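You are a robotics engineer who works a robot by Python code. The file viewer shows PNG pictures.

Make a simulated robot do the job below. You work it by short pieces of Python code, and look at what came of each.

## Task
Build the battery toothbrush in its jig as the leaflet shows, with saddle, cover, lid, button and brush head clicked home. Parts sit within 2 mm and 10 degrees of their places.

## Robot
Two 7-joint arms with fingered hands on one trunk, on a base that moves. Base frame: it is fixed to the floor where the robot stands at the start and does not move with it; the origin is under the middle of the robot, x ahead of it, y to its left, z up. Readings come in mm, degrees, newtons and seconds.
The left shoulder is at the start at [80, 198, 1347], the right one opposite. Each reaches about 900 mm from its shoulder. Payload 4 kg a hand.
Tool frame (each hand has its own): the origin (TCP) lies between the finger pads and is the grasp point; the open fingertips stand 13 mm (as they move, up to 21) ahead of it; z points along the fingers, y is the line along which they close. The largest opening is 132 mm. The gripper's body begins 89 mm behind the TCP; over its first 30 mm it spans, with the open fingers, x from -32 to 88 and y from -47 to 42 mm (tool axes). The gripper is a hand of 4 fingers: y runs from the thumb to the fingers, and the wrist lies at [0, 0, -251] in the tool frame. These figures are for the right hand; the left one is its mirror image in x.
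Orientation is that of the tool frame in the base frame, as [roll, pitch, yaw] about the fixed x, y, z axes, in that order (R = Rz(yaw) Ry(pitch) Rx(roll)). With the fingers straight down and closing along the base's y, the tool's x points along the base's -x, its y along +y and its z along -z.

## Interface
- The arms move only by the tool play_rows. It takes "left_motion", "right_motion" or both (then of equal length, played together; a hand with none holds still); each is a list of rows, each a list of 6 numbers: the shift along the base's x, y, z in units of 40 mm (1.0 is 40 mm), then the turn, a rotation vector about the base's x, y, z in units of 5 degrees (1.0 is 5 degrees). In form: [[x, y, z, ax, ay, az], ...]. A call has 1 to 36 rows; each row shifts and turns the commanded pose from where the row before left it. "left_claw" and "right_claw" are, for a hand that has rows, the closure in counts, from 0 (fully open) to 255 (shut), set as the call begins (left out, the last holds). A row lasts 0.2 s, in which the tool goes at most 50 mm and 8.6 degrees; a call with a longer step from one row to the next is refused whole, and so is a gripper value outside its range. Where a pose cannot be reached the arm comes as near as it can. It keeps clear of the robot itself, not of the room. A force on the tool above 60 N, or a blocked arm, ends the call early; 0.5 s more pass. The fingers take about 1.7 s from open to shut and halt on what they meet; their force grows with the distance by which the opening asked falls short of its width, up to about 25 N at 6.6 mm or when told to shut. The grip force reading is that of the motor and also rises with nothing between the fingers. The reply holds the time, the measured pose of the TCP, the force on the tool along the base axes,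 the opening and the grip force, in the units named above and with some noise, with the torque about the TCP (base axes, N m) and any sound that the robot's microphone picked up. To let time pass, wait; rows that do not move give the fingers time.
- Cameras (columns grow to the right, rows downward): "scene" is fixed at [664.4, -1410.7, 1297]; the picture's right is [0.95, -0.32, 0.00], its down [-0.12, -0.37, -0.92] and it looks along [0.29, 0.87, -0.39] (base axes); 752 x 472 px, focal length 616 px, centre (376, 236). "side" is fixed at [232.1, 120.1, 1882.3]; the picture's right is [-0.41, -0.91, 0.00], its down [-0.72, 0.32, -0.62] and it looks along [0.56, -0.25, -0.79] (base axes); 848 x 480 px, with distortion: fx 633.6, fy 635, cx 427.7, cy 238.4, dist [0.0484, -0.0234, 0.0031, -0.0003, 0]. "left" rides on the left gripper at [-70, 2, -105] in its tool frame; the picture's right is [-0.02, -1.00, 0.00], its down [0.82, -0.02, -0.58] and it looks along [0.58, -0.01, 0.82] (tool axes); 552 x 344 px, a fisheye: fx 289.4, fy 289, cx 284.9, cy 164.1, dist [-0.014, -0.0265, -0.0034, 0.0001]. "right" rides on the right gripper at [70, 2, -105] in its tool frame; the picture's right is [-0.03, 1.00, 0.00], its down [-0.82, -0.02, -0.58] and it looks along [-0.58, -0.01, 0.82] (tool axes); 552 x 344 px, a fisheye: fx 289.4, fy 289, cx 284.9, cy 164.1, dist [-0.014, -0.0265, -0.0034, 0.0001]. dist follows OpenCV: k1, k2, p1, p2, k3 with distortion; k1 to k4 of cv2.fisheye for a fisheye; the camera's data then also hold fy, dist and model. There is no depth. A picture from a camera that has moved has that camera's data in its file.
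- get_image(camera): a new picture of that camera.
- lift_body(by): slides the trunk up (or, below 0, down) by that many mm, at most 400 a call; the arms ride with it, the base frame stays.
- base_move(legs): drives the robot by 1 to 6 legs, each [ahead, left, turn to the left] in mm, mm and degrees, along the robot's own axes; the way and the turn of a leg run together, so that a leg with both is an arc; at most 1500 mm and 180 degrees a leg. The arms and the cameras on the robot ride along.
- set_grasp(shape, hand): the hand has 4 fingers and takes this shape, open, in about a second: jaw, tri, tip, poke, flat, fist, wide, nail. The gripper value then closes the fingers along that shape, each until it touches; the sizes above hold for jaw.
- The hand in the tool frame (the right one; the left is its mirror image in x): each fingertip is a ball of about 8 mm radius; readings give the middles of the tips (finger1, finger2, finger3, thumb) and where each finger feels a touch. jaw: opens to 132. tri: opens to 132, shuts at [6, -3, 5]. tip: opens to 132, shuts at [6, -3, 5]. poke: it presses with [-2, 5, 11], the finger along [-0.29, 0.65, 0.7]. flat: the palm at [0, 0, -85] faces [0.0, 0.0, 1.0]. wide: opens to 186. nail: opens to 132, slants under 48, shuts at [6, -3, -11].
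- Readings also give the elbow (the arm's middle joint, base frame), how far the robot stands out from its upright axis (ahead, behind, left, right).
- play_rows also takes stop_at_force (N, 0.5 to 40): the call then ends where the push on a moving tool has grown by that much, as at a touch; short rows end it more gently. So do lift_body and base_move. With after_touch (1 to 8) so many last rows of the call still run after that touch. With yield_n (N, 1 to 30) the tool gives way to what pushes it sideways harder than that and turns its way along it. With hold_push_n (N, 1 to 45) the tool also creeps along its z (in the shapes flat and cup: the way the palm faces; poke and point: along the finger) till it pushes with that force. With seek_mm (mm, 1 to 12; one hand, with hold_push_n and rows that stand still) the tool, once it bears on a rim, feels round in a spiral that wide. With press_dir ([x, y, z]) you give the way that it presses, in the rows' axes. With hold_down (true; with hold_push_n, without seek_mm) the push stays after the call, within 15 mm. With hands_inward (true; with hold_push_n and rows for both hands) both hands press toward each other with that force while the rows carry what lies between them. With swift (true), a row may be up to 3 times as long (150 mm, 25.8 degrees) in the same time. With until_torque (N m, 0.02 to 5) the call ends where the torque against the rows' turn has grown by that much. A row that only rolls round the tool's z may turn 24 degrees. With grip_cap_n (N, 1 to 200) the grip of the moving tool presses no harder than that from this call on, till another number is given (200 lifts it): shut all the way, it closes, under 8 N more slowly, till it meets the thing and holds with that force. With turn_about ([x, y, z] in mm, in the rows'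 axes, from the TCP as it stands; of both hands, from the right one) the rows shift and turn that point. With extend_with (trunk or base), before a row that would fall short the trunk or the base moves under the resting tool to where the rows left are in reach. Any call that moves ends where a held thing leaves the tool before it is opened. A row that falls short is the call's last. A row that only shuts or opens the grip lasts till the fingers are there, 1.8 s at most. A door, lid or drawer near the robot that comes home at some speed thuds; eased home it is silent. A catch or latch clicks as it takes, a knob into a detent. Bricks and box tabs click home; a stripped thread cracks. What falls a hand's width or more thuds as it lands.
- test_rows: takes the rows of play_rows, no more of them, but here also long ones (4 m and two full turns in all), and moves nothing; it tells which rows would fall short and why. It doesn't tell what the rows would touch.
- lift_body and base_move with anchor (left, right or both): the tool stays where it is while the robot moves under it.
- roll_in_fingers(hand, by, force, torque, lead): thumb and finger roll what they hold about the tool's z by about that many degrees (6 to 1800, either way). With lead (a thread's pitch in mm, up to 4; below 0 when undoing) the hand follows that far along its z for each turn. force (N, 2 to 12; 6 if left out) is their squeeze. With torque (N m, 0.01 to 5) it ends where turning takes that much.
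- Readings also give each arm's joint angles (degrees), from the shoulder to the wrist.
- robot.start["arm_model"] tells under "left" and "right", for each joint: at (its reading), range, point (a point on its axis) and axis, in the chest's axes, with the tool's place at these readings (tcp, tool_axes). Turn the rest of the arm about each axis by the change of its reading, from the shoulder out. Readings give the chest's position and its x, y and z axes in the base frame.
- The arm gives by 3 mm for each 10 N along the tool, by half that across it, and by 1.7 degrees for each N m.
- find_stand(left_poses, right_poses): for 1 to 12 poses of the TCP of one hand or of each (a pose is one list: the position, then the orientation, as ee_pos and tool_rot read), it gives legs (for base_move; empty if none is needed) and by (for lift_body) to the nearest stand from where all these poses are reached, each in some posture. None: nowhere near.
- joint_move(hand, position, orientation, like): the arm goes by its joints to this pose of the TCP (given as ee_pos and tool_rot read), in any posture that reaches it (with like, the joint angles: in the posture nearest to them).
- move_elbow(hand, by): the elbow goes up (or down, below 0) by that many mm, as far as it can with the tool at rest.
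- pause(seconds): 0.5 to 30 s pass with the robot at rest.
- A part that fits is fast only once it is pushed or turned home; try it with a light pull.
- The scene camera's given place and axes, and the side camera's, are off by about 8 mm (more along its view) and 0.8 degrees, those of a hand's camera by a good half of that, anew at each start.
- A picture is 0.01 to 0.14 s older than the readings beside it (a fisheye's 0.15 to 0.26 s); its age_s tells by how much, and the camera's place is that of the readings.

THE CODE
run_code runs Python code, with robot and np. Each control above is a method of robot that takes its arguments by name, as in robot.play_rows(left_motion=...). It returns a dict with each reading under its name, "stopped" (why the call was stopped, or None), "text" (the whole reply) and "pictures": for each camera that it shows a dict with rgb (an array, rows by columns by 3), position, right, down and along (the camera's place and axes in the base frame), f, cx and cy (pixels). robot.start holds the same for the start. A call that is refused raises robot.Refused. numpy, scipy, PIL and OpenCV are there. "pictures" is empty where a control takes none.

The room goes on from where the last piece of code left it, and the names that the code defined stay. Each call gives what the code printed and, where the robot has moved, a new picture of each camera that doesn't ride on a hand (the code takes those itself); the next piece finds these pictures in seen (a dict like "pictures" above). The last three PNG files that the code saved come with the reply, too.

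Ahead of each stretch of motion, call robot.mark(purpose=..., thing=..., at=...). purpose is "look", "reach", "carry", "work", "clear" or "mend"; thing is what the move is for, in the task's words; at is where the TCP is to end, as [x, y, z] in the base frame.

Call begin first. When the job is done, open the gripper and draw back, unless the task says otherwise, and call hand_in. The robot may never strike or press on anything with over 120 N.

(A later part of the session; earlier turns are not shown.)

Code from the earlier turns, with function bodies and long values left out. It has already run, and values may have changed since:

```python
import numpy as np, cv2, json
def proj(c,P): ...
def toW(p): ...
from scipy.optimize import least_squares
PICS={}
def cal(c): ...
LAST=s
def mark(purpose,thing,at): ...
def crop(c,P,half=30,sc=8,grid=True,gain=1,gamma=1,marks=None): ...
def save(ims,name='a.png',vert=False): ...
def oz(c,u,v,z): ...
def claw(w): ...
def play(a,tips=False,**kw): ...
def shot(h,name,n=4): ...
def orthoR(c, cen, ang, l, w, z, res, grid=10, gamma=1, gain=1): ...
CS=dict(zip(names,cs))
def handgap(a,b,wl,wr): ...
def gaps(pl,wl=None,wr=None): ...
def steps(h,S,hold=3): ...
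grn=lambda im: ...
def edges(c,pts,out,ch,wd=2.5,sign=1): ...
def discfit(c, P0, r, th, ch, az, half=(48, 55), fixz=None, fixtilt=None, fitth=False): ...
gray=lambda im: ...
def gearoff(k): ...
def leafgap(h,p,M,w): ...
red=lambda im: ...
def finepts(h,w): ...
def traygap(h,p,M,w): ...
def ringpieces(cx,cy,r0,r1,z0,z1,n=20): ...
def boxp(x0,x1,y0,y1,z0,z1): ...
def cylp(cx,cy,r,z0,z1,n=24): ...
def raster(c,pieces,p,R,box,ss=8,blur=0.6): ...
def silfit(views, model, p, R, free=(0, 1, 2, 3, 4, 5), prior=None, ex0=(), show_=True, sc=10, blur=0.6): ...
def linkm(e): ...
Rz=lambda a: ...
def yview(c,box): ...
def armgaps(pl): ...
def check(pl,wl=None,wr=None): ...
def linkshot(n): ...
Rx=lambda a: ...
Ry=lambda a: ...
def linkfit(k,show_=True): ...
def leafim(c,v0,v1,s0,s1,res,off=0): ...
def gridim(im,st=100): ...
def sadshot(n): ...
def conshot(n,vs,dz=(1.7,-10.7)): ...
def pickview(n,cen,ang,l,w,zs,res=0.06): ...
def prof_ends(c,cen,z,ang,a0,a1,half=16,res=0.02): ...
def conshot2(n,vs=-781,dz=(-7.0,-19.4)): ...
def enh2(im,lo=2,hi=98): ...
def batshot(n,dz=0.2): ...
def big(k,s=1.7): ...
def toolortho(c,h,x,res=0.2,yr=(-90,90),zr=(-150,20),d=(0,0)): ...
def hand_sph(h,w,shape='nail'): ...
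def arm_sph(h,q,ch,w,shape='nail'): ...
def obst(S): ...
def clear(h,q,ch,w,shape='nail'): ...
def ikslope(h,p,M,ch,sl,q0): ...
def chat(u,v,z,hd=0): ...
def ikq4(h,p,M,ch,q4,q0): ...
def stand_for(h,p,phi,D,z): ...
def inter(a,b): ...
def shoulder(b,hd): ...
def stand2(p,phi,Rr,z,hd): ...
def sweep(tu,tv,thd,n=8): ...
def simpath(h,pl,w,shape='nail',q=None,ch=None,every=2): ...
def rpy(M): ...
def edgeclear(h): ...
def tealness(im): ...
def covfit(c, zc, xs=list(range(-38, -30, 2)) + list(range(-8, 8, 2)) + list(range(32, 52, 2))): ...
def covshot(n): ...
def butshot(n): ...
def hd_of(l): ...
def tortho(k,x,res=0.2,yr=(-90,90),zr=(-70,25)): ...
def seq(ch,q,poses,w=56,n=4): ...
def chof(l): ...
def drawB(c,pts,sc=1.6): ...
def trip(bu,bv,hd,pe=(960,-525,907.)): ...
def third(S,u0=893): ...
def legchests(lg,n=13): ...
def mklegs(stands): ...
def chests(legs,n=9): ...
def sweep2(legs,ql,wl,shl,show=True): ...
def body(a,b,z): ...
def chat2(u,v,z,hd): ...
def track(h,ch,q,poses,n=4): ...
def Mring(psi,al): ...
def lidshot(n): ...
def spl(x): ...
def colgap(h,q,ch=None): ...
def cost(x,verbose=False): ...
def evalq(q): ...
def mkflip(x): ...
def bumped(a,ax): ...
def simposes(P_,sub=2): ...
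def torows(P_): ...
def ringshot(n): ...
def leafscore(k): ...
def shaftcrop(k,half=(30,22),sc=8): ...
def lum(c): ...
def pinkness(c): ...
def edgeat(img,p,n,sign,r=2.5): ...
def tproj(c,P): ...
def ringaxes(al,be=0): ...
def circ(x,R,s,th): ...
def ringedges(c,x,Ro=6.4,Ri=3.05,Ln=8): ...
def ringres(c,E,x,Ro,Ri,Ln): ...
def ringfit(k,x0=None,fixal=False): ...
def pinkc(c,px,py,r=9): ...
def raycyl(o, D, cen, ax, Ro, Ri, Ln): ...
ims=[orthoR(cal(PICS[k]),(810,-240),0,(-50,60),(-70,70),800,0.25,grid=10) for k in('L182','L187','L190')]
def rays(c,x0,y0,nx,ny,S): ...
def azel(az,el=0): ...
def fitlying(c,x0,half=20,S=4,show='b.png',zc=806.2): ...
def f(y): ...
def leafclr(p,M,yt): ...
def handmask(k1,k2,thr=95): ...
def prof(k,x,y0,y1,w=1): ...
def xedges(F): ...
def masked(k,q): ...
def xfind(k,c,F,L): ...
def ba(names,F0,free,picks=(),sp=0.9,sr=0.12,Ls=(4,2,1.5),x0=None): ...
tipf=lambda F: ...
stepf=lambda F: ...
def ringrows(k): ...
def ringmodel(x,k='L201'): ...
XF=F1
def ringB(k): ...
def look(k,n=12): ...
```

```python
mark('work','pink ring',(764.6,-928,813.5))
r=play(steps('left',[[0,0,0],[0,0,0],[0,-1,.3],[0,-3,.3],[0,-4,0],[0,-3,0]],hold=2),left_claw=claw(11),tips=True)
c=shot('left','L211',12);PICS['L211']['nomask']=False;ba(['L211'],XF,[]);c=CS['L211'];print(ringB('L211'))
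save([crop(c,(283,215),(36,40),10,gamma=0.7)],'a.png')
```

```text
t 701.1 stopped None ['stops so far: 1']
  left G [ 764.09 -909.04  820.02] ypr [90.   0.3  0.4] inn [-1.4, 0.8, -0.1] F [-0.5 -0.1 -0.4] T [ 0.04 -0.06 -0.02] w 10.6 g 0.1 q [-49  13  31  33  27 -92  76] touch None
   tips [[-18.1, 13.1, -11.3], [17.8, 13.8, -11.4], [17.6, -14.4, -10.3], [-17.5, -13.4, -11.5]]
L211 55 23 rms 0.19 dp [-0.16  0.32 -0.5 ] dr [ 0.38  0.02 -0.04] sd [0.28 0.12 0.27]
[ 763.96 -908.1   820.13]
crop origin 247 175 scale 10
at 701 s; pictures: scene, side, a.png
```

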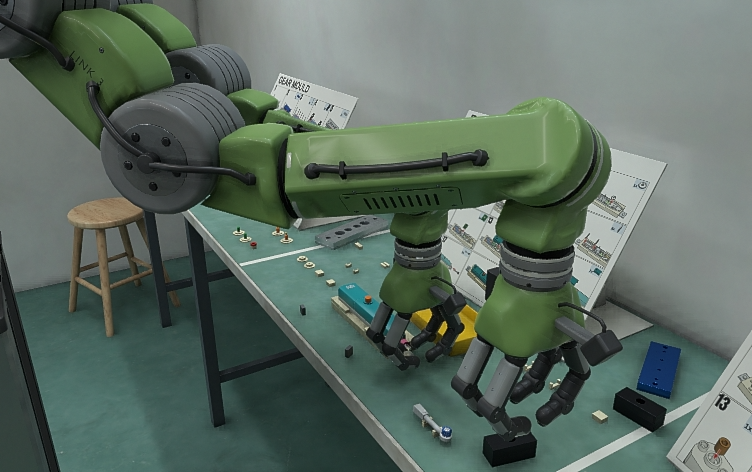

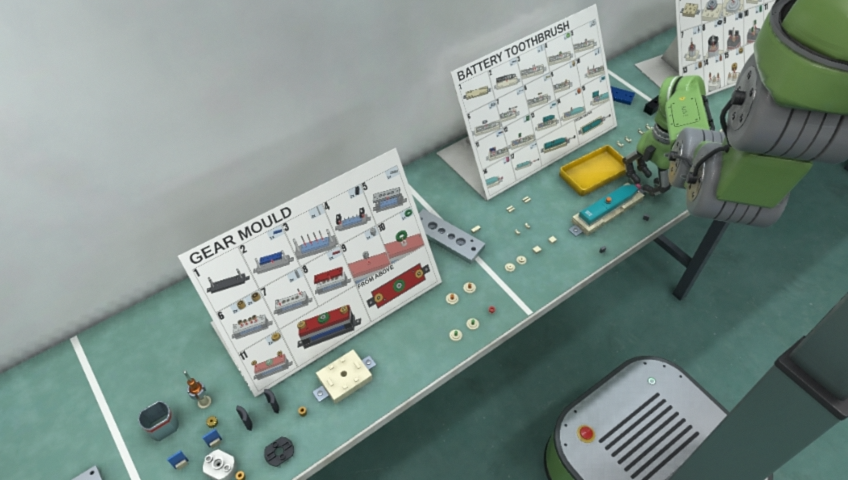

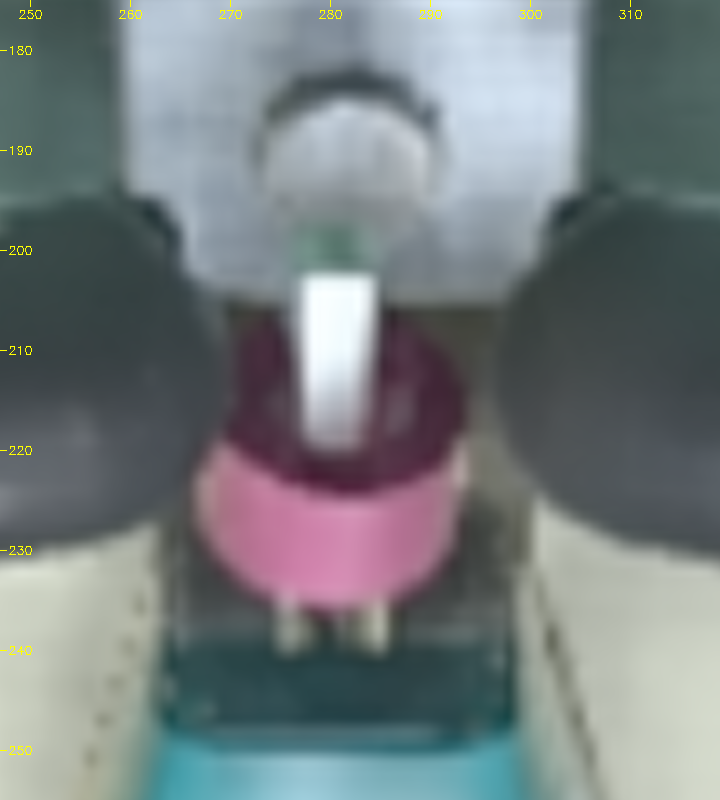

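```python
r=play(steps('left',[[.5,0,1.5],[0,0,0]]+[[0,1.5,0]]*3+[[0,1,0]]*2+[[0,.7,0]]*5,hold=2),left_claw=claw(3),stop_at_force=3,tips=True)
c=shot('left','L212',12);ba(['L212'],XF,[]);c=CS['L212'];print(ringB('L212'))
def ringon(v):
    th=np.radians(np.arange(0,181,15));return np.vstack([np.stack([764.7+6.2*np.cos(th),np.full(len(th),vv),820.2+6.2*np.sin(th)],1) for vv in(v,v-7.8)])
save([crop(c,(283,215),(36,40),10,gamma=0.7),crop(c,(283,215),(36,40),10,gamma=0.7,marks=[(ringon(-887.4),(0,255,0))])],'a.png')
```

```text
t 703.1 stopped stopped in row 7 (left hand): the force on the tool changed by as much as was asked; the commanded pose now lies on the row's line, as far along as the tool got ['stops so far: 1', "stopped in row 7 (left hand): the force on the tool changed by as much as was asked; the commanded pose now lies on the row's line, as far along as the tool got"]
  left G [ 764.61 -906.5   822.97] ypr [90.   0.3  0.4] inn ([0.0, -7.4, 1.4], 'reset') F [-0.7 -0.8  0.2] T [ 0.01 -0.01 -0.02] w 3.2 g 0.1 q [-49  12  32  34  27 -93  76] touch [None, None, [22.7, -4.5, -3.7], None]
   tips [[-18.2, 9.9, -10.5], [18.3, 9.8, -10.8], [18.0, -10.6, -9.8], [-18.4, -9.8, -11.3]]
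L212 51 11 rms 0.20 dp [-0.03  0.05 -0.1 ] dr [ 0.19 -0.01 -0.05] sd [0.24 0.19 0.29]
[ 764.69 -906.13  823.17]
crop origin 247 175 scale 10
crop origin 247 175 scale 10
at 703 s; pictures: scene, side, a.png
```

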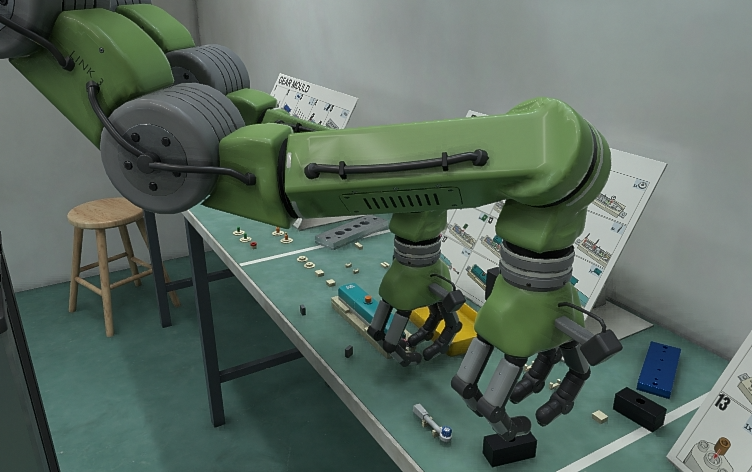

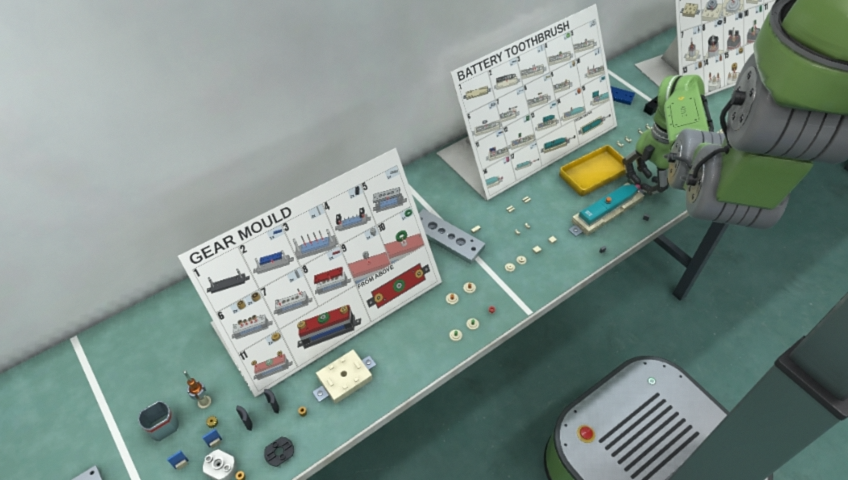

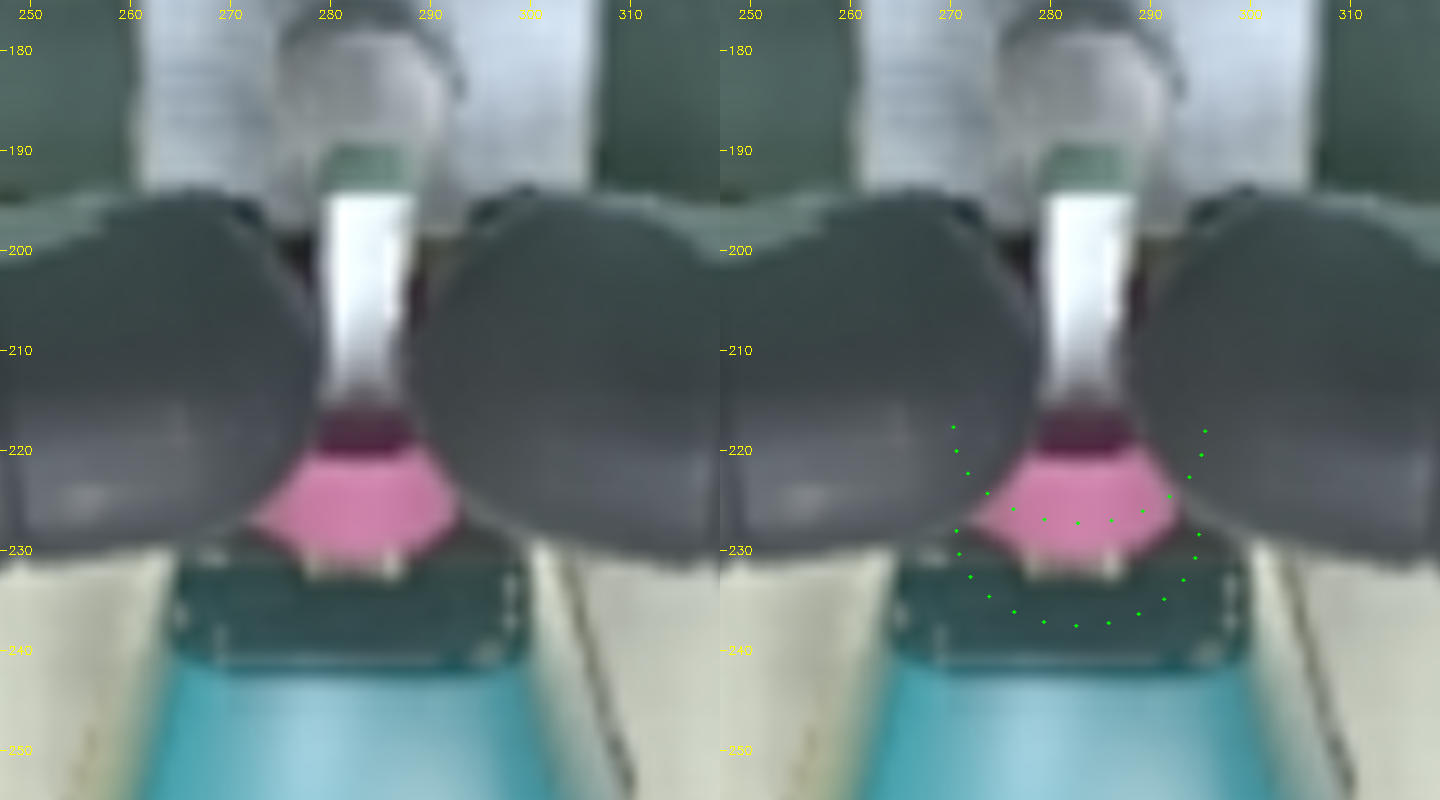

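```python
def ringv(k,r1,r2):
    c=CS[k];Y=lum(c);K=pinkness(c);xc=proj(c,toW([764.7,-895,826.4]))[0][0]
    a=np.mean([edgeat(Y,np.array([xc+d,r1]),np.array([0,1.]),1,3)[0][1] for d in(-1,0,1)]);b=np.mean([edgeat(K,np.array([xc+d,r2]),np.array([0,1.]),-1,3)[0][1] for d in(-1,0,1)])
    print(k,round(a,2),round(b,2),'trail v %.2f lead v %.2f'%(oz(c,xc,a,826.3)[1],oz(c,xc,b,826.3)[1]))
ringv('L209',208.6,221);ringv('L210',208.6,221);ringv('L211',224.4,235.7);ringv('L212',221,231.6)
print(LAST['text'])
save([orthoR(CS[k],(764.6,-895),90,(-20,16),(-16,16),826.3,0.07,grid=5,gamma=0.8) for k in('L211','L212')],'a.png')
```

```text
L209 208.76 220.97 trail v -902.85 lead v -894.89
L210 208.48 220.96 trail v -902.66 lead v -894.54
L211 224.86 235.62 trail v -902.16 lead v -894.36
L212 221.09 230.87 trail v -899.49 lead v -892.42
time: 703.1
left_ee_pos: [940.5, -744.7, 815.7]
left_tool_rot: [179.7, -0.5, 101.9]
left_ft_force: [-0.5, -0.9, 0.2]
left_ft_torque: [0.01, -0.01, -0.02]
left_width: 3.2
left_grip_force: 0.1
left_shape: nail
left_fingertips: [[-18.2, 9.9, -10.5], [18.3, 9.8, -10.8], [18.0, -10.6, -9.8], [-18.4, -9.8, -11.3]]
left_touch: [-, -, [22.7, -4.5, -3.7], -]
left_joint angles: [-48.7, 12.0, 32.3, 33.5, 27.3, -93.0, 76.4]
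left_elbow: [702.8, -574.1, 1168.7]
right_ee_pos: [939.2, -1007.1, 913.2]
right_tool_rot: [-179.9, 0.4, -77.9]
right_ft_force: [-0.2, -0.2, -0.4]
right_ft_torque: [0.01, -0.01, 0.0]
right_width: 9.4
right_grip_force: 0.1
right_shape: nail
right_fingertips: [[18.2, 12.5, -11.5], [-18.1, 13.5, -10.9], [-19.0, -12.5, -10.5], [17.9, -12.6, -10.6]]
right_joint angles: [40.0, -34.1, 65.2, 66.2, 139.2, 120.3, -80.9]
right_elbow: [663.8, -864.4, 1161.2]
left joints allow a turn about the tool's z of: [250.0, -100.0]
trunk travel left (down, up): [-837.0, 3.0]
robot x, y, heading: [524.4, -679.4, 12.4]
stands out: [455.0, 275.0, 292.0, 506.0]
chest position: [527.2, -678.7, 1426.0]
chest axes: [[0.9774, 0.2114, -0.0014], [-0.2114, 0.9774, 0.0013], [0.0017, -0.001, 1.0]]
stops so far: 1
stopped in row 7 (left hand): the force on the tool changed by as much as was asked; the commanded pose now lies on the row's line, as far along as the tool got
at 703 s; pictures: a.png
```

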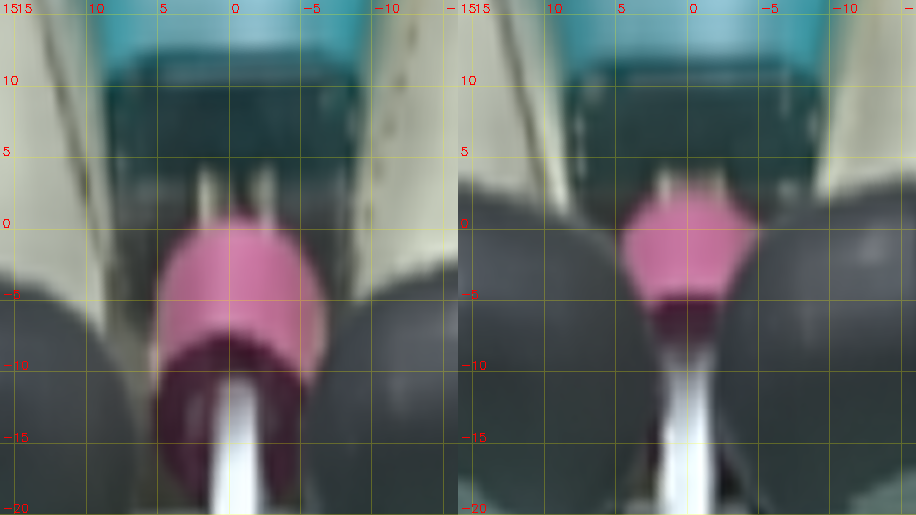

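```python
r=play(steps('left',[[0,0,-.8],[0,.5,-.2]]+[[0,.6,0]]*9,hold=2),stop_at_force=4,tips=True)
c=shot('left','L213',12);ba(['L213'],XF,[]);c=CS['L213'];print(ringB('L213'))
save([crop(c,(283,215),(36,40),10,gamma=0.7),crop(c,(283,215),(36,40),10,gamma=0.7,marks=[(ringon(-887.4),(0,255,0))])],'a.png')
```

```text
t 704.6 stopped stopped in row 5 (left hand): the force on the tool changed by as much as was asked; the commanded pose now lies on the row's line, as far along as the tool got ['stops so far: 1', "stopped in row 5 (left hand): the force on the tool changed by as much as was asked; the commanded pose now lies on the row's line, as far along as the tool got"]
  left G [ 763.46 -907.87  821.2 ] ypr [90.   0.3  0.4] inn ([-1.1, -6.8, -1.1], 'reset') F [ 0.1 -3.   1.3] T [-0.   -0.01  0.  ] w 3.2 g 0.0 q [-49  12  32  33  27 -93  76] touch [None, [23.1, 5.3, -5.0], [23.3, -4.1, -3.5], None]
   tips [[-18.2, 9.9, -10.5], [17.6, 9.1, -11.1], [18.1, -9.5, -11.1], [-18.4, -9.8, -11.3]]
L213 56 12 rms 0.19 dp [1.22 1.51 0.57] dr [ 0.23 -0.02 -0.03] sd [0.24 0.18 0.27]
[ 764.75 -905.98  822.14]
crop origin 247 175 scale 10
crop origin 247 175 scale 10
at 705 s; pictures: scene, side, a.png
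```

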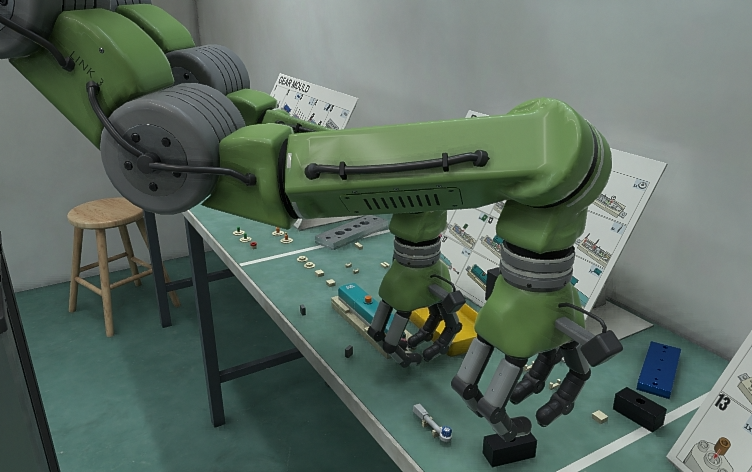

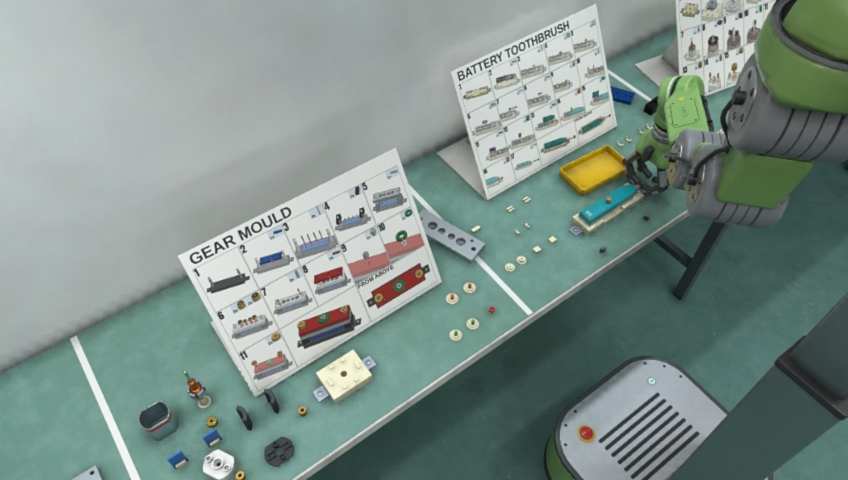

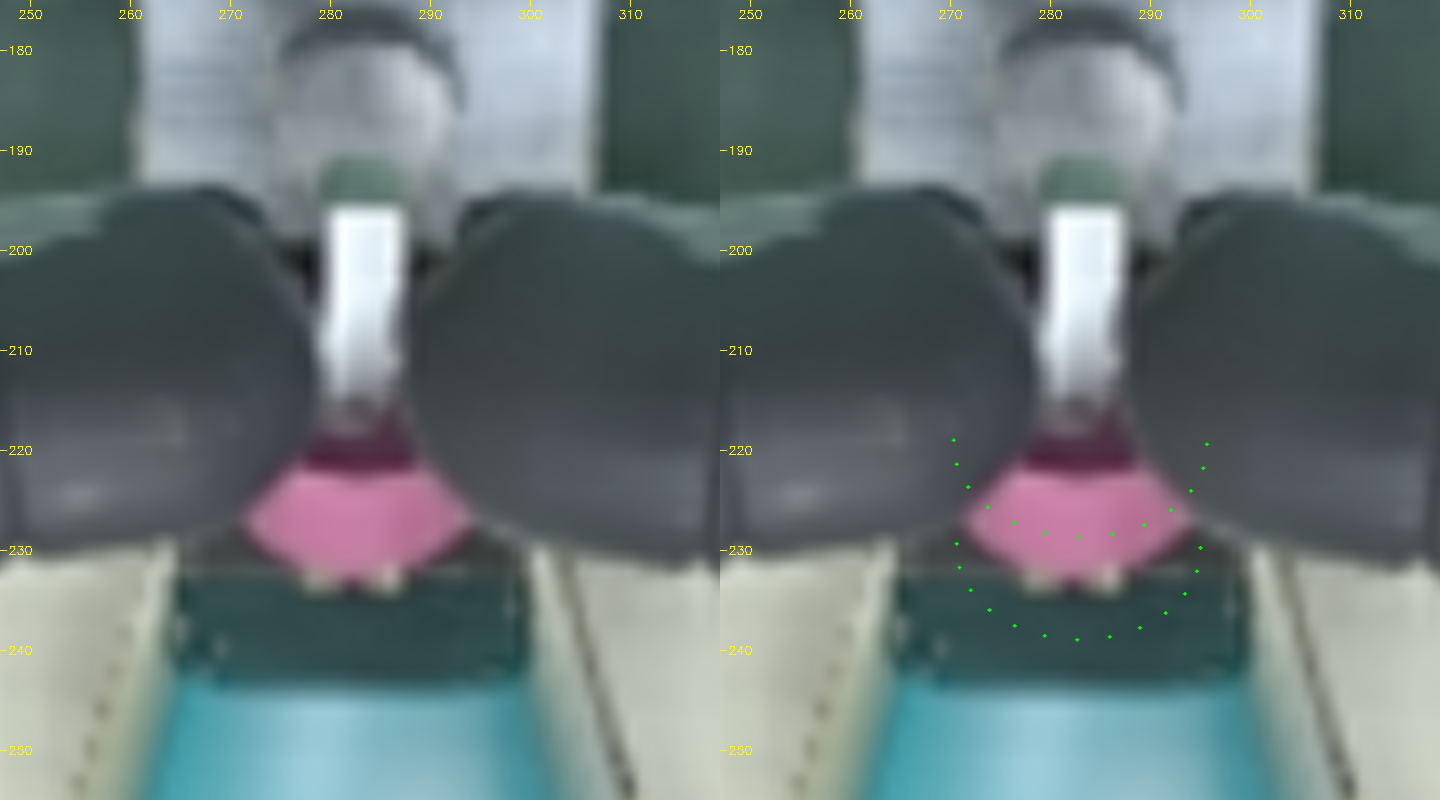

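```python
def tri2(obs):
    f=lambda P: np.concatenate([proj(CS[k],toW(P))[0]-np.array(q) for k,q in obs]);o=least_squares(f,[764,-890,815.]);return o.x.round(2),o.fun.round(1)
def trirow(u,obs):
    f=lambda y: np.array([proj(CS[k],toW([u,y[0],y[1]]))[0][1]-r for k,r in obs]);o=least_squares(f,[-890,815.]);return o.x.round(2),o.fun.round(1)
for k,rg in(('L193',(60,90)),('L203',(220,252)),('L202',(220,252)),('L201',(220,245)),('R125',(172,196))):
    x=int(round(proj(CS[k],toW([758.5,-892,812]))[0][0]));print(k,x,prof(k,x,*rg))
ringv('L213',222,232)
ims=[crop(CS[k],np.array([764.6,-892,815.]),(28,20),10,gamma=0.6) for k in('L193','L203','R71','R66')]
save([np.hstack(ims[:2]),np.hstack(ims[2:])],'a.png',vert=True)
```

```text
L193 296 [(60, 101), (61, 102), (62, 101), (63, 90), (64, 65), (65, 62), (66, 70), (67, 75), (68, 77), (69, 84), (70, 94), (71, 77), (72, 73), (73, 74), (74, 75), (75, 74), (76, 77), (77, 102), (78, 103), (79, 87), (80, 72), (81, 67), (82, 67), (83, 69), (84, 75), (85, 79), (86, 69), (87, 71), (88, 75), (89, 80)]
L203 294 [(220, 39), (221, 42), (222, 46), (223, 52), (224, 58), (225, 59), (226, 64), (227, 73), (228, 60), (229, 69), (230, 73), (231, 65), (232, 67), (233, 68), (234, 62), (235, 50), (236, 38), (237, 40), (238, 31), (239, 26), (240, 26), (241, 28), (242, 32), (243, 34), (244, 36), (245, 37), (246, 40), (247, 42), (248, 56), (249, 52), (250, 37), (251, 35)]
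L202 295 [(220, 41), (221, 42), (222, 45), (223, 49), (224, 55), (225, 59), (226, 61), (227, 59), (228, 48), (229, 49), (230, 56), (231, 63), (232, 66), (233, 63), (234, 59), (235, 51), (236, 42), (237, 44), (238, 35), (239, 29), (240, 28), (241, 31), (242, 33), (243, 35), (244, 36), (245, 38), (246, 40), (247, 44), (248, 48), (249, 46), (250, 39), (251, 37)]
L201 291 [(220, 66), (221, 67), (222, 72), (223, 94), (224, 91), (225, 88), (226, 87), (227, 87), (228, 81), (229, 73), (230, 61), (231, 49), (232, 43), (233, 43), (234, 46), (235, 49), (236, 51), (237, 52), (238, 55), (239, 62), (240, 68), (241, 62), (242, 50), (243, 47), (244, 47)]
R125 298 [(172, 197), (173, 189), (174, 156), (175, 91), (176, 61), (177, 57), (178, 59), (179, 63), (180, 108), (181, 137), (182, 149), (183, 144), (184, 137), (185, 109), (186, 70), (187, 57), (188, 61), (189, 67), (190, 76), (191, 95), (192, 80), (193, 64), (194, 60), (195, 62)]
L213 222.71 232.75 trail v -899.33 lead v -892.05
crop origin 257 53 scale 10
crop origin 255 213 scale 10
Traceback (most recent call last):
  File "code484", line 8, in <module>
    ims=[crop(CS[k],np.array([764.6,-892,815.]),(28,20),10,gamma=0.6) for k in('L193','L203','R71','R66')]
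              ~~^^^
KeyError: 'R71'
at 705 s; pictures: none, as the robot has not moved
```

```python
print('ledge',trirow(758.5,[('L193',69.8),('L203',227.0),('L202',226.5),('R125',180.0)]))
print('housing bottom',trirow(758.5,[('L193',77.0),('L203',235.2),('L202',235.2),('L201',229.8),('R125',185.3)]))
print('parting',trirow(758.5,[('L193',85.3),('L203',248.6),('L202',248.6),('L201',240.3),('R125',191.2)]))
ims=[crop(CS.get(k) or cal(PICS[k]),np.array([764.6,-892,815.]),(28,20),10,gamma=0.6) for k in('L193','L203','R71','R66','R60','R13')]
save([np.hstack(ims[:2]),np.hstack(ims[2:4]),np.hstack(ims[4:])],'a.png',vert=True)
```

```text
ledge (array([-892.72,  811.09]), array([ 0. , -0.1,  0.2, -0.2]))
housing bottom (array([-889.54,  814.82]), array([ 0.1,  0.6,  0.4, -0.9, -0.5]))
parting (array([-887.44,  822.12]), array([-0.1,  0.1, -0.2,  0. ,  0.3]))
crop origin 257 53 scale 10
crop origin 255 213 scale 10
crop origin 264 246 scale 10
crop origin 259 74 scale 10
crop origin 340 51 scale 10
crop origin 258 247 scale 10
at 705 s; pictures: a.png
```

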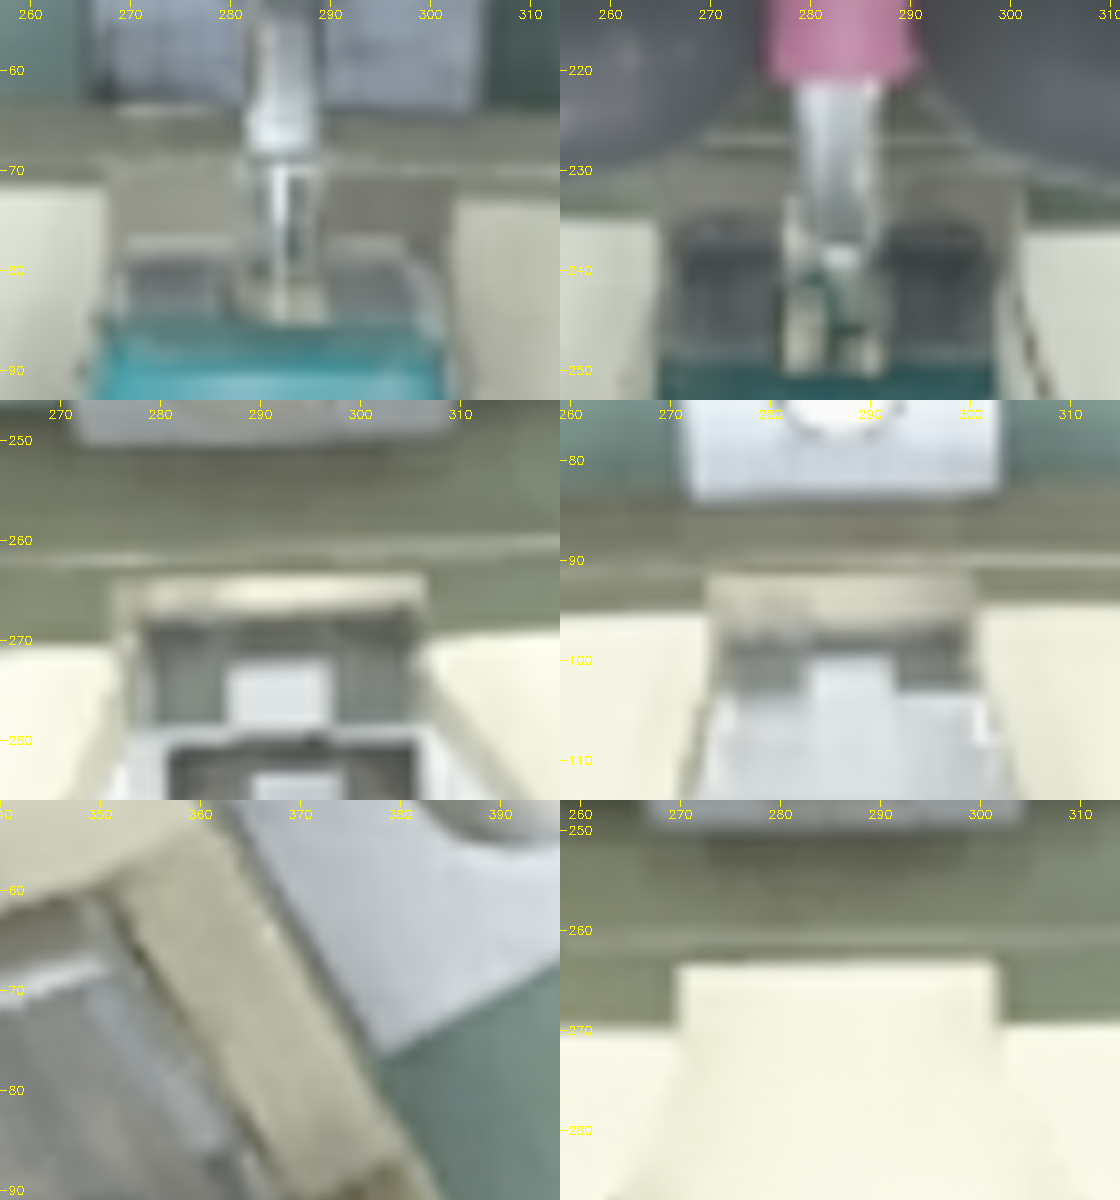

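```python
mark('mend','pink ring',(764.6,-917,815.4))
r=play(steps('left',[[0,-.8,0],[0,0,0],[0,1.8,0],[0,2,0],[0,2,0],[0,1,0]],hold=2),left_claw=claw(11),tips=True)
c=shot('left','L214',12);ba(['L214'],XF,[]);c=CS['L214'];print(ringB('L214'))
save([crop(c,(283,215),(36,40),10,gamma=0.7),crop(c,(283,215),(36,40),10,gamma=0.7,marks=[(ringon(-887.4),(0,255,0))])],'a.png')
```

```text
t 706.9 stopped None ['stops so far: 1']
  left G [ 763.66 -900.29  820.71] ypr [90.   0.3  0.4] inn [0.4, 2.1, -0.2] F [-0.6 -0.1  0.3] T [-0.01  0.   -0.03] w 11.2 g 0.1 q [-48  10  33  34  27 -93  76] touch None
   tips [[-18.1, 13.5, -11.6], [17.7, 13.7, -9.6], [17.6, -12.9, -10.7], [-17.9, -14.0, -11.0]]
L214 54 6 rms 0.16 dp [1.41 0.76 0.62] dr [ 0.14 -0.01 -0.05] sd [0.23 0.18 0.26]
[ 765.16 -899.29  821.56]
crop origin 247 175 scale 10
crop origin 247 175 scale 10
at 707 s; pictures: scene, side, a.png
```

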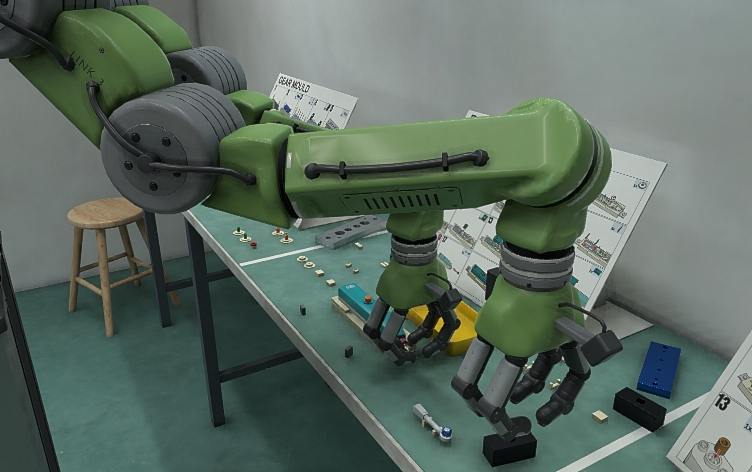

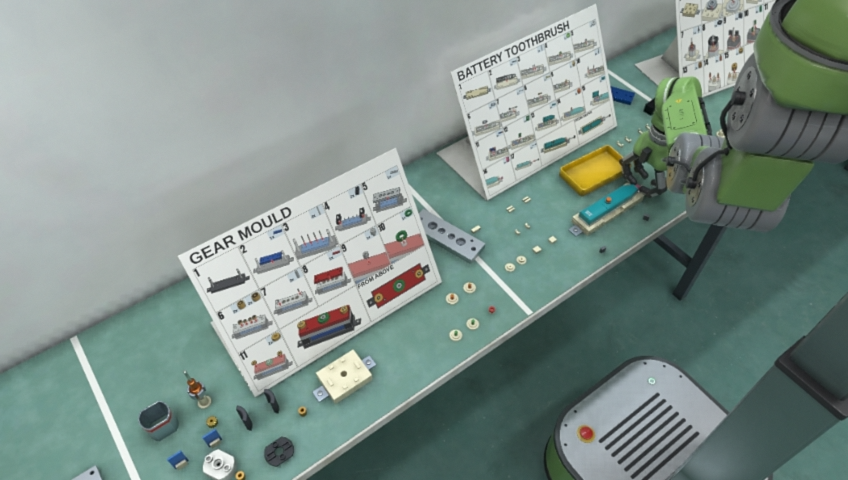

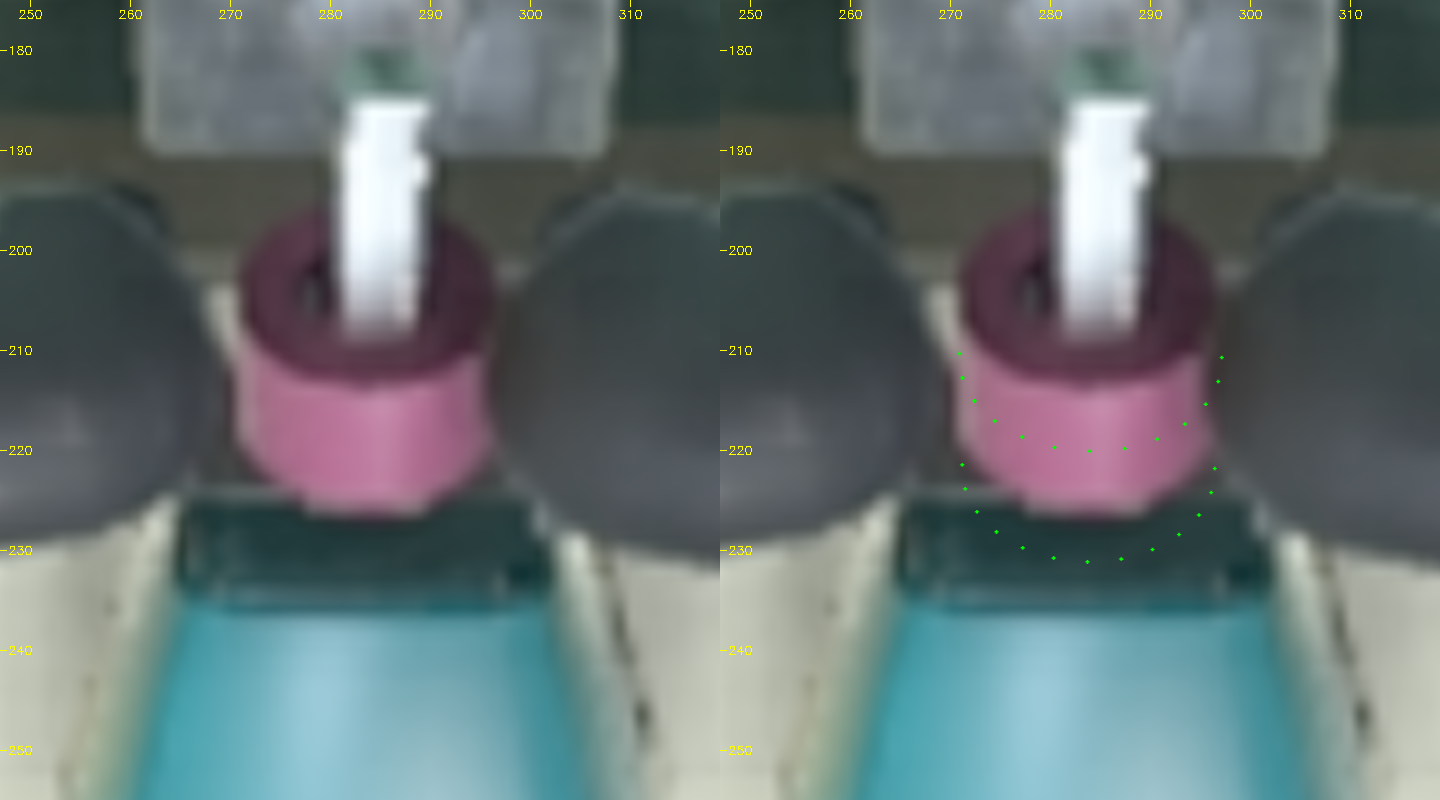

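```python
r=play(steps('left',[[-.2,0.4,0],[0,0,0],[0,0,0],[0,0,0],[0,0,0],[0,0,.5]],hold=2),left_claw=255,grip_cap_n=3,tips=True)
c=shot('left','L215',12);ba(['L215'],XF,[]);c=CS['L215'];print(ringB('L215'))
save([crop(c,(283,215),(36,40),10,gamma=0.7),crop(c,(283,215),(36,40),10,gamma=0.7,marks=[(ringon(-887.4),(0,255,0))])],'a.png')
```

```text
t 709.0 stopped None ['stops so far: 1']
  left G [ 763.43 -899.69  821.49] ypr [90.   0.3  0.4] inn [-0.1, 0.5, 0.8] F [-0.5 -1.1  0.4] T [-0.01 -0.03 -0.01] w 0.4 g 2.9 q [-48  10  34  34  28 -93  76] touch [None, [20.1, 4.8, -5.0], [19.9, -7.8, -6.3], None]
   tips [[-18.2, 6.0, -10.8], [17.7, 11.1, -10.4], [17.3, -10.3, -10.1], [-17.8, -6.5, -10.5]]
L215 53 6 rms 0.19 dp [1.15 0.07 0.47] dr [ 0.22 -0.01 -0.04] sd [0.25 0.18 0.29]
[ 764.67 -899.25  822.33]
crop origin 247 175 scale 10
crop origin 247 175 scale 10
at 709 s; pictures: scene, side, a.png
```

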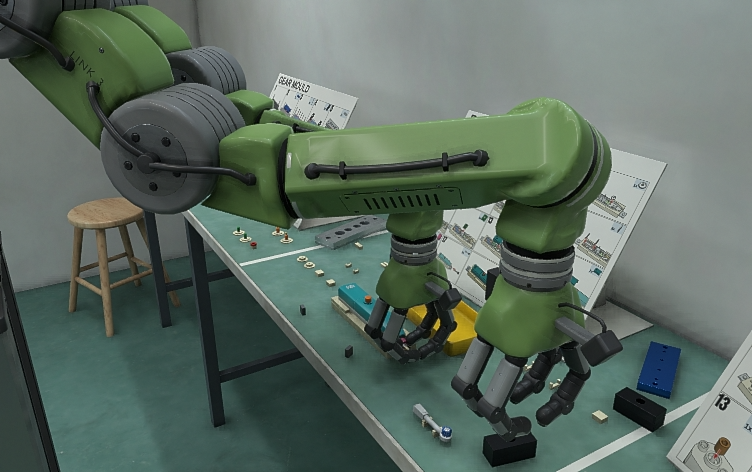

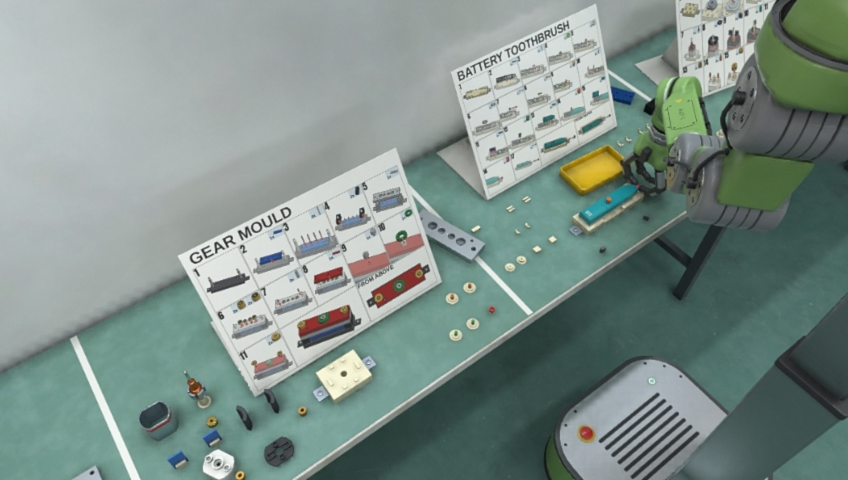

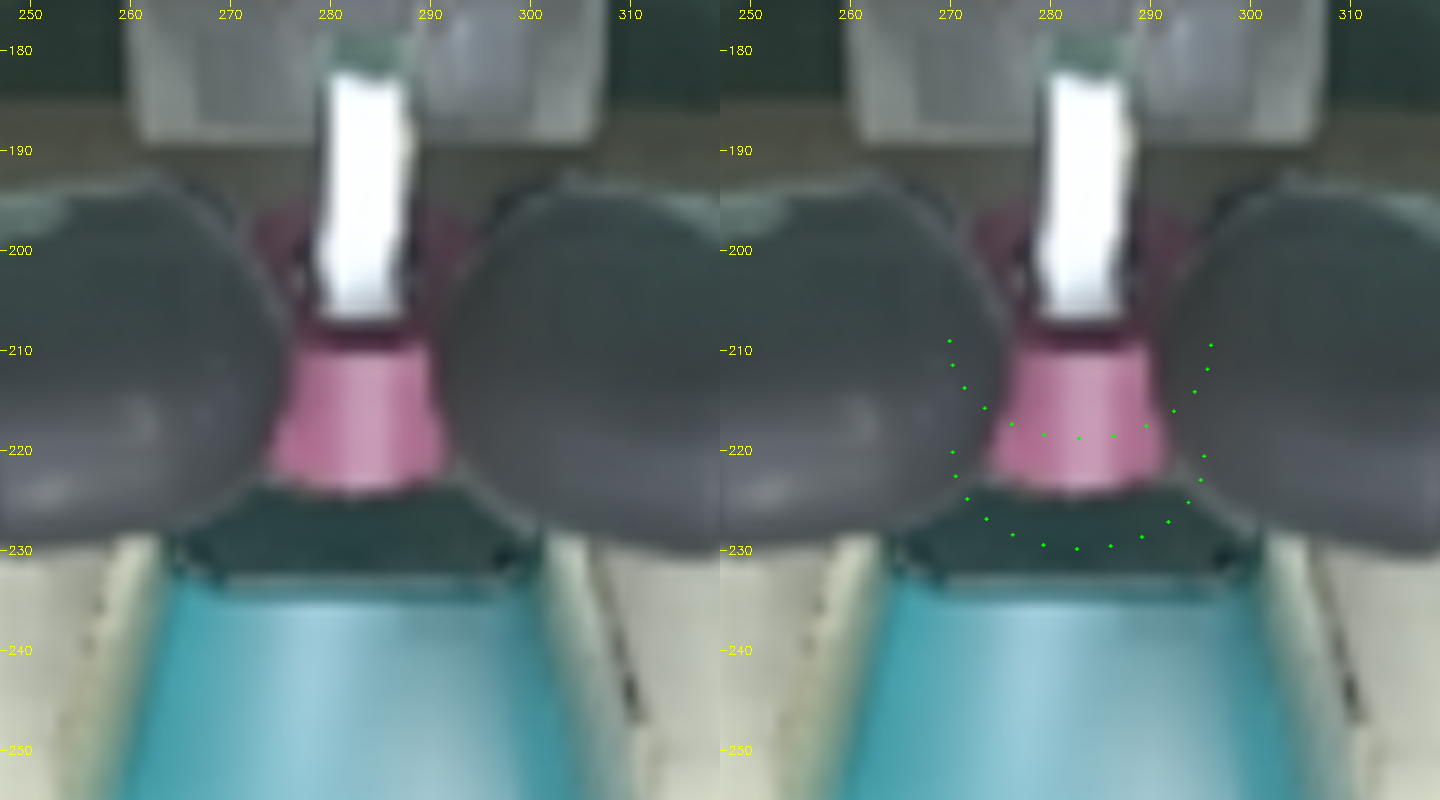

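```python
r=play(steps('left',[[0,.5,.3],[0,.6,.1],[0,.6,0],[0,.6,0]],hold=3),stop_at_force=3,tips=True)
c=shot('left','L216',12);ba(['L216'],XF,[]);c=CS['L216'];print(ringB('L216'))
save([crop(c,(283,215),(36,40),10,gamma=0.7),crop(c,(283,215),(36,40),10,gamma=0.7,marks=[(ringon(-887.4),(0,255,0))])],'a.png')
```

```text
t 710.6 stopped None ['stops so far: 1']
  left G [ 763.51 -897.4   822.22] ypr [90.   0.3  0.4] inn [0.3, -0.0, 1.2] F [ 0.2 -0.2  0. ] T [-0.02  0.02 -0.02] w 0.5 g 2.6 q [-48  10  34  35  28 -94  76] touch [None, [19.1, 5.0, -6.4], [18.7, -5.2, -5.8], None]
   tips [[-18.2, 6.0, -10.8], [17.7, 11.1, -10.4], [17.3, -10.3, -10.1], [-17.8, -6.5, -10.5]]
L216 49 0 rms 0.18 dp [ 0.84 -0.36  0.64] dr [ 0.19 -0.06 -0.08] sd [0.25 0.37 0.36]
[ 764.57 -897.44  823.17]
crop origin 247 175 scale 10
crop origin 247 175 scale 10
at 711 s; pictures: scene, side, a.png
```

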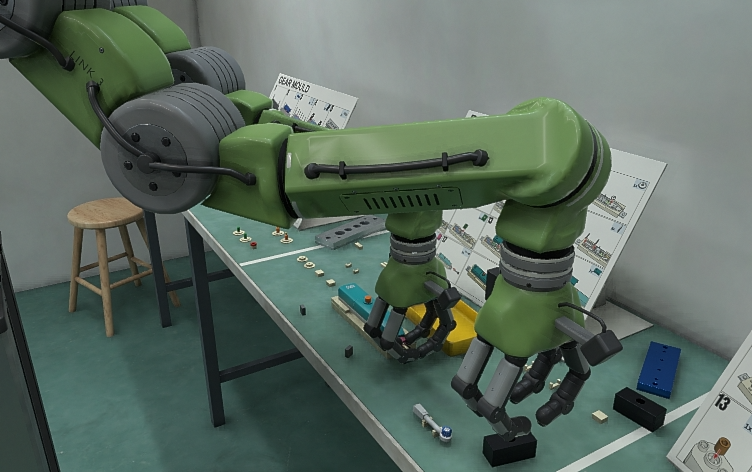

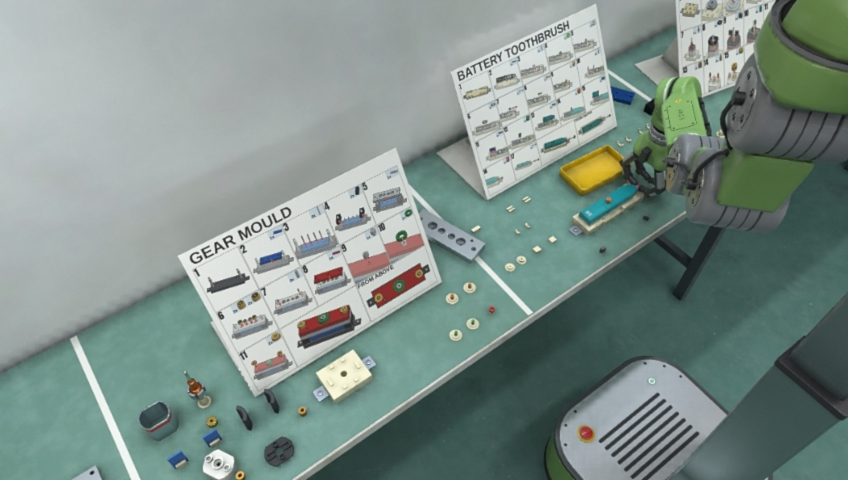

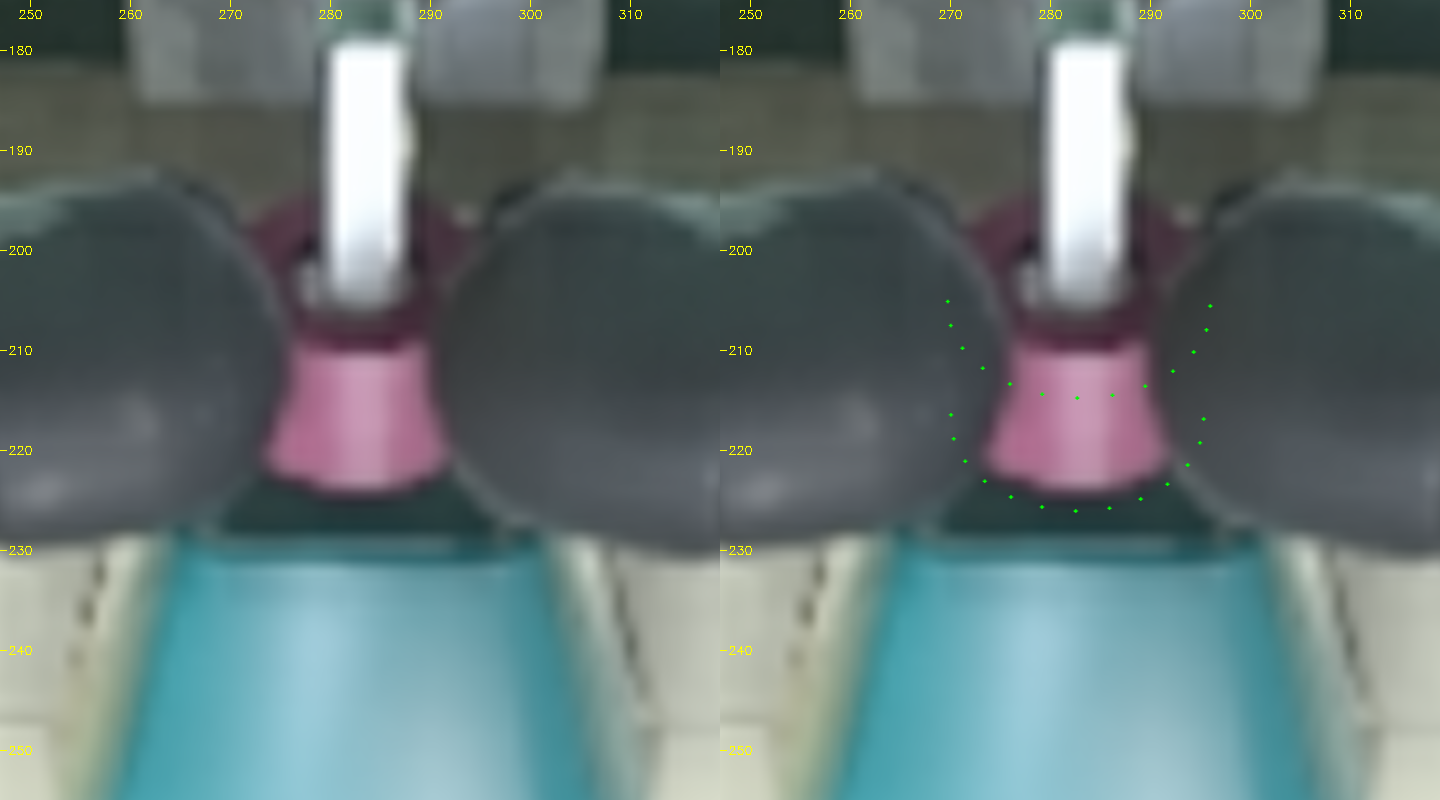

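```python
mark('work','pink ring',(764.6,-912,816))
r=play(steps('left',[[0,.7,-.2],[0,.7,-.2],[0,.6,-.1],[0,.6,0],[0,.5,0],[0,.5,0],[0,.5,0]],hold=3),stop_at_force=2.5,tips=True)
c=shot('left','L217',12);ba(['L217'],XF,[]);c=CS['L217'];print(ringB('L217'))
save([crop(c,(283,215),(36,40),10,gamma=0.7),crop(c,(283,215),(36,40),10,gamma=0.7,marks=[(ringon(-887.4),(0,255,0))])],'a.png')
```

```text
t 712.3 stopped stopped in row 6 (left hand): the force on the tool changed by as much as was asked; the commanded pose now lies on the row's line, as far along as the tool got ['stops so far: 1', "stopped in row 6 (left hand): the force on the tool changed by as much as was asked; the commanded pose now lies on the row's line, as far along as the tool got"]
  left G [ 764.85 -895.52  822.71] ypr [90.1  0.3  0.4] inn ([1.3, -2.1, 0.3], 'reset') F [ 0.2 -0.6  2.4] T [0.04 0.02 0.01] w 0.5 g 3.5 q [-48   9  34  35  28 -94  76] touch [None, [19.6, 4.8, -5.8], [19.6, -6.7, -4.5], None]
   tips [[-18.2, 6.0, -10.8], [17.7, 11.1, -10.4], [17.3, -10.3, -10.1], [-17.8, -6.5, -10.5]]
L217 50 0 rms 0.15 dp [-0.01 -0.11  0.33] dr [ 0.09  0.1  -0.14] sd [0.31 0.35 0.3 ]
[ 764.9  -895.49  823.18]
crop origin 247 175 scale 10
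crop origin 247 175 scale 10
at 712 s; pictures: scene, side, a.png
```

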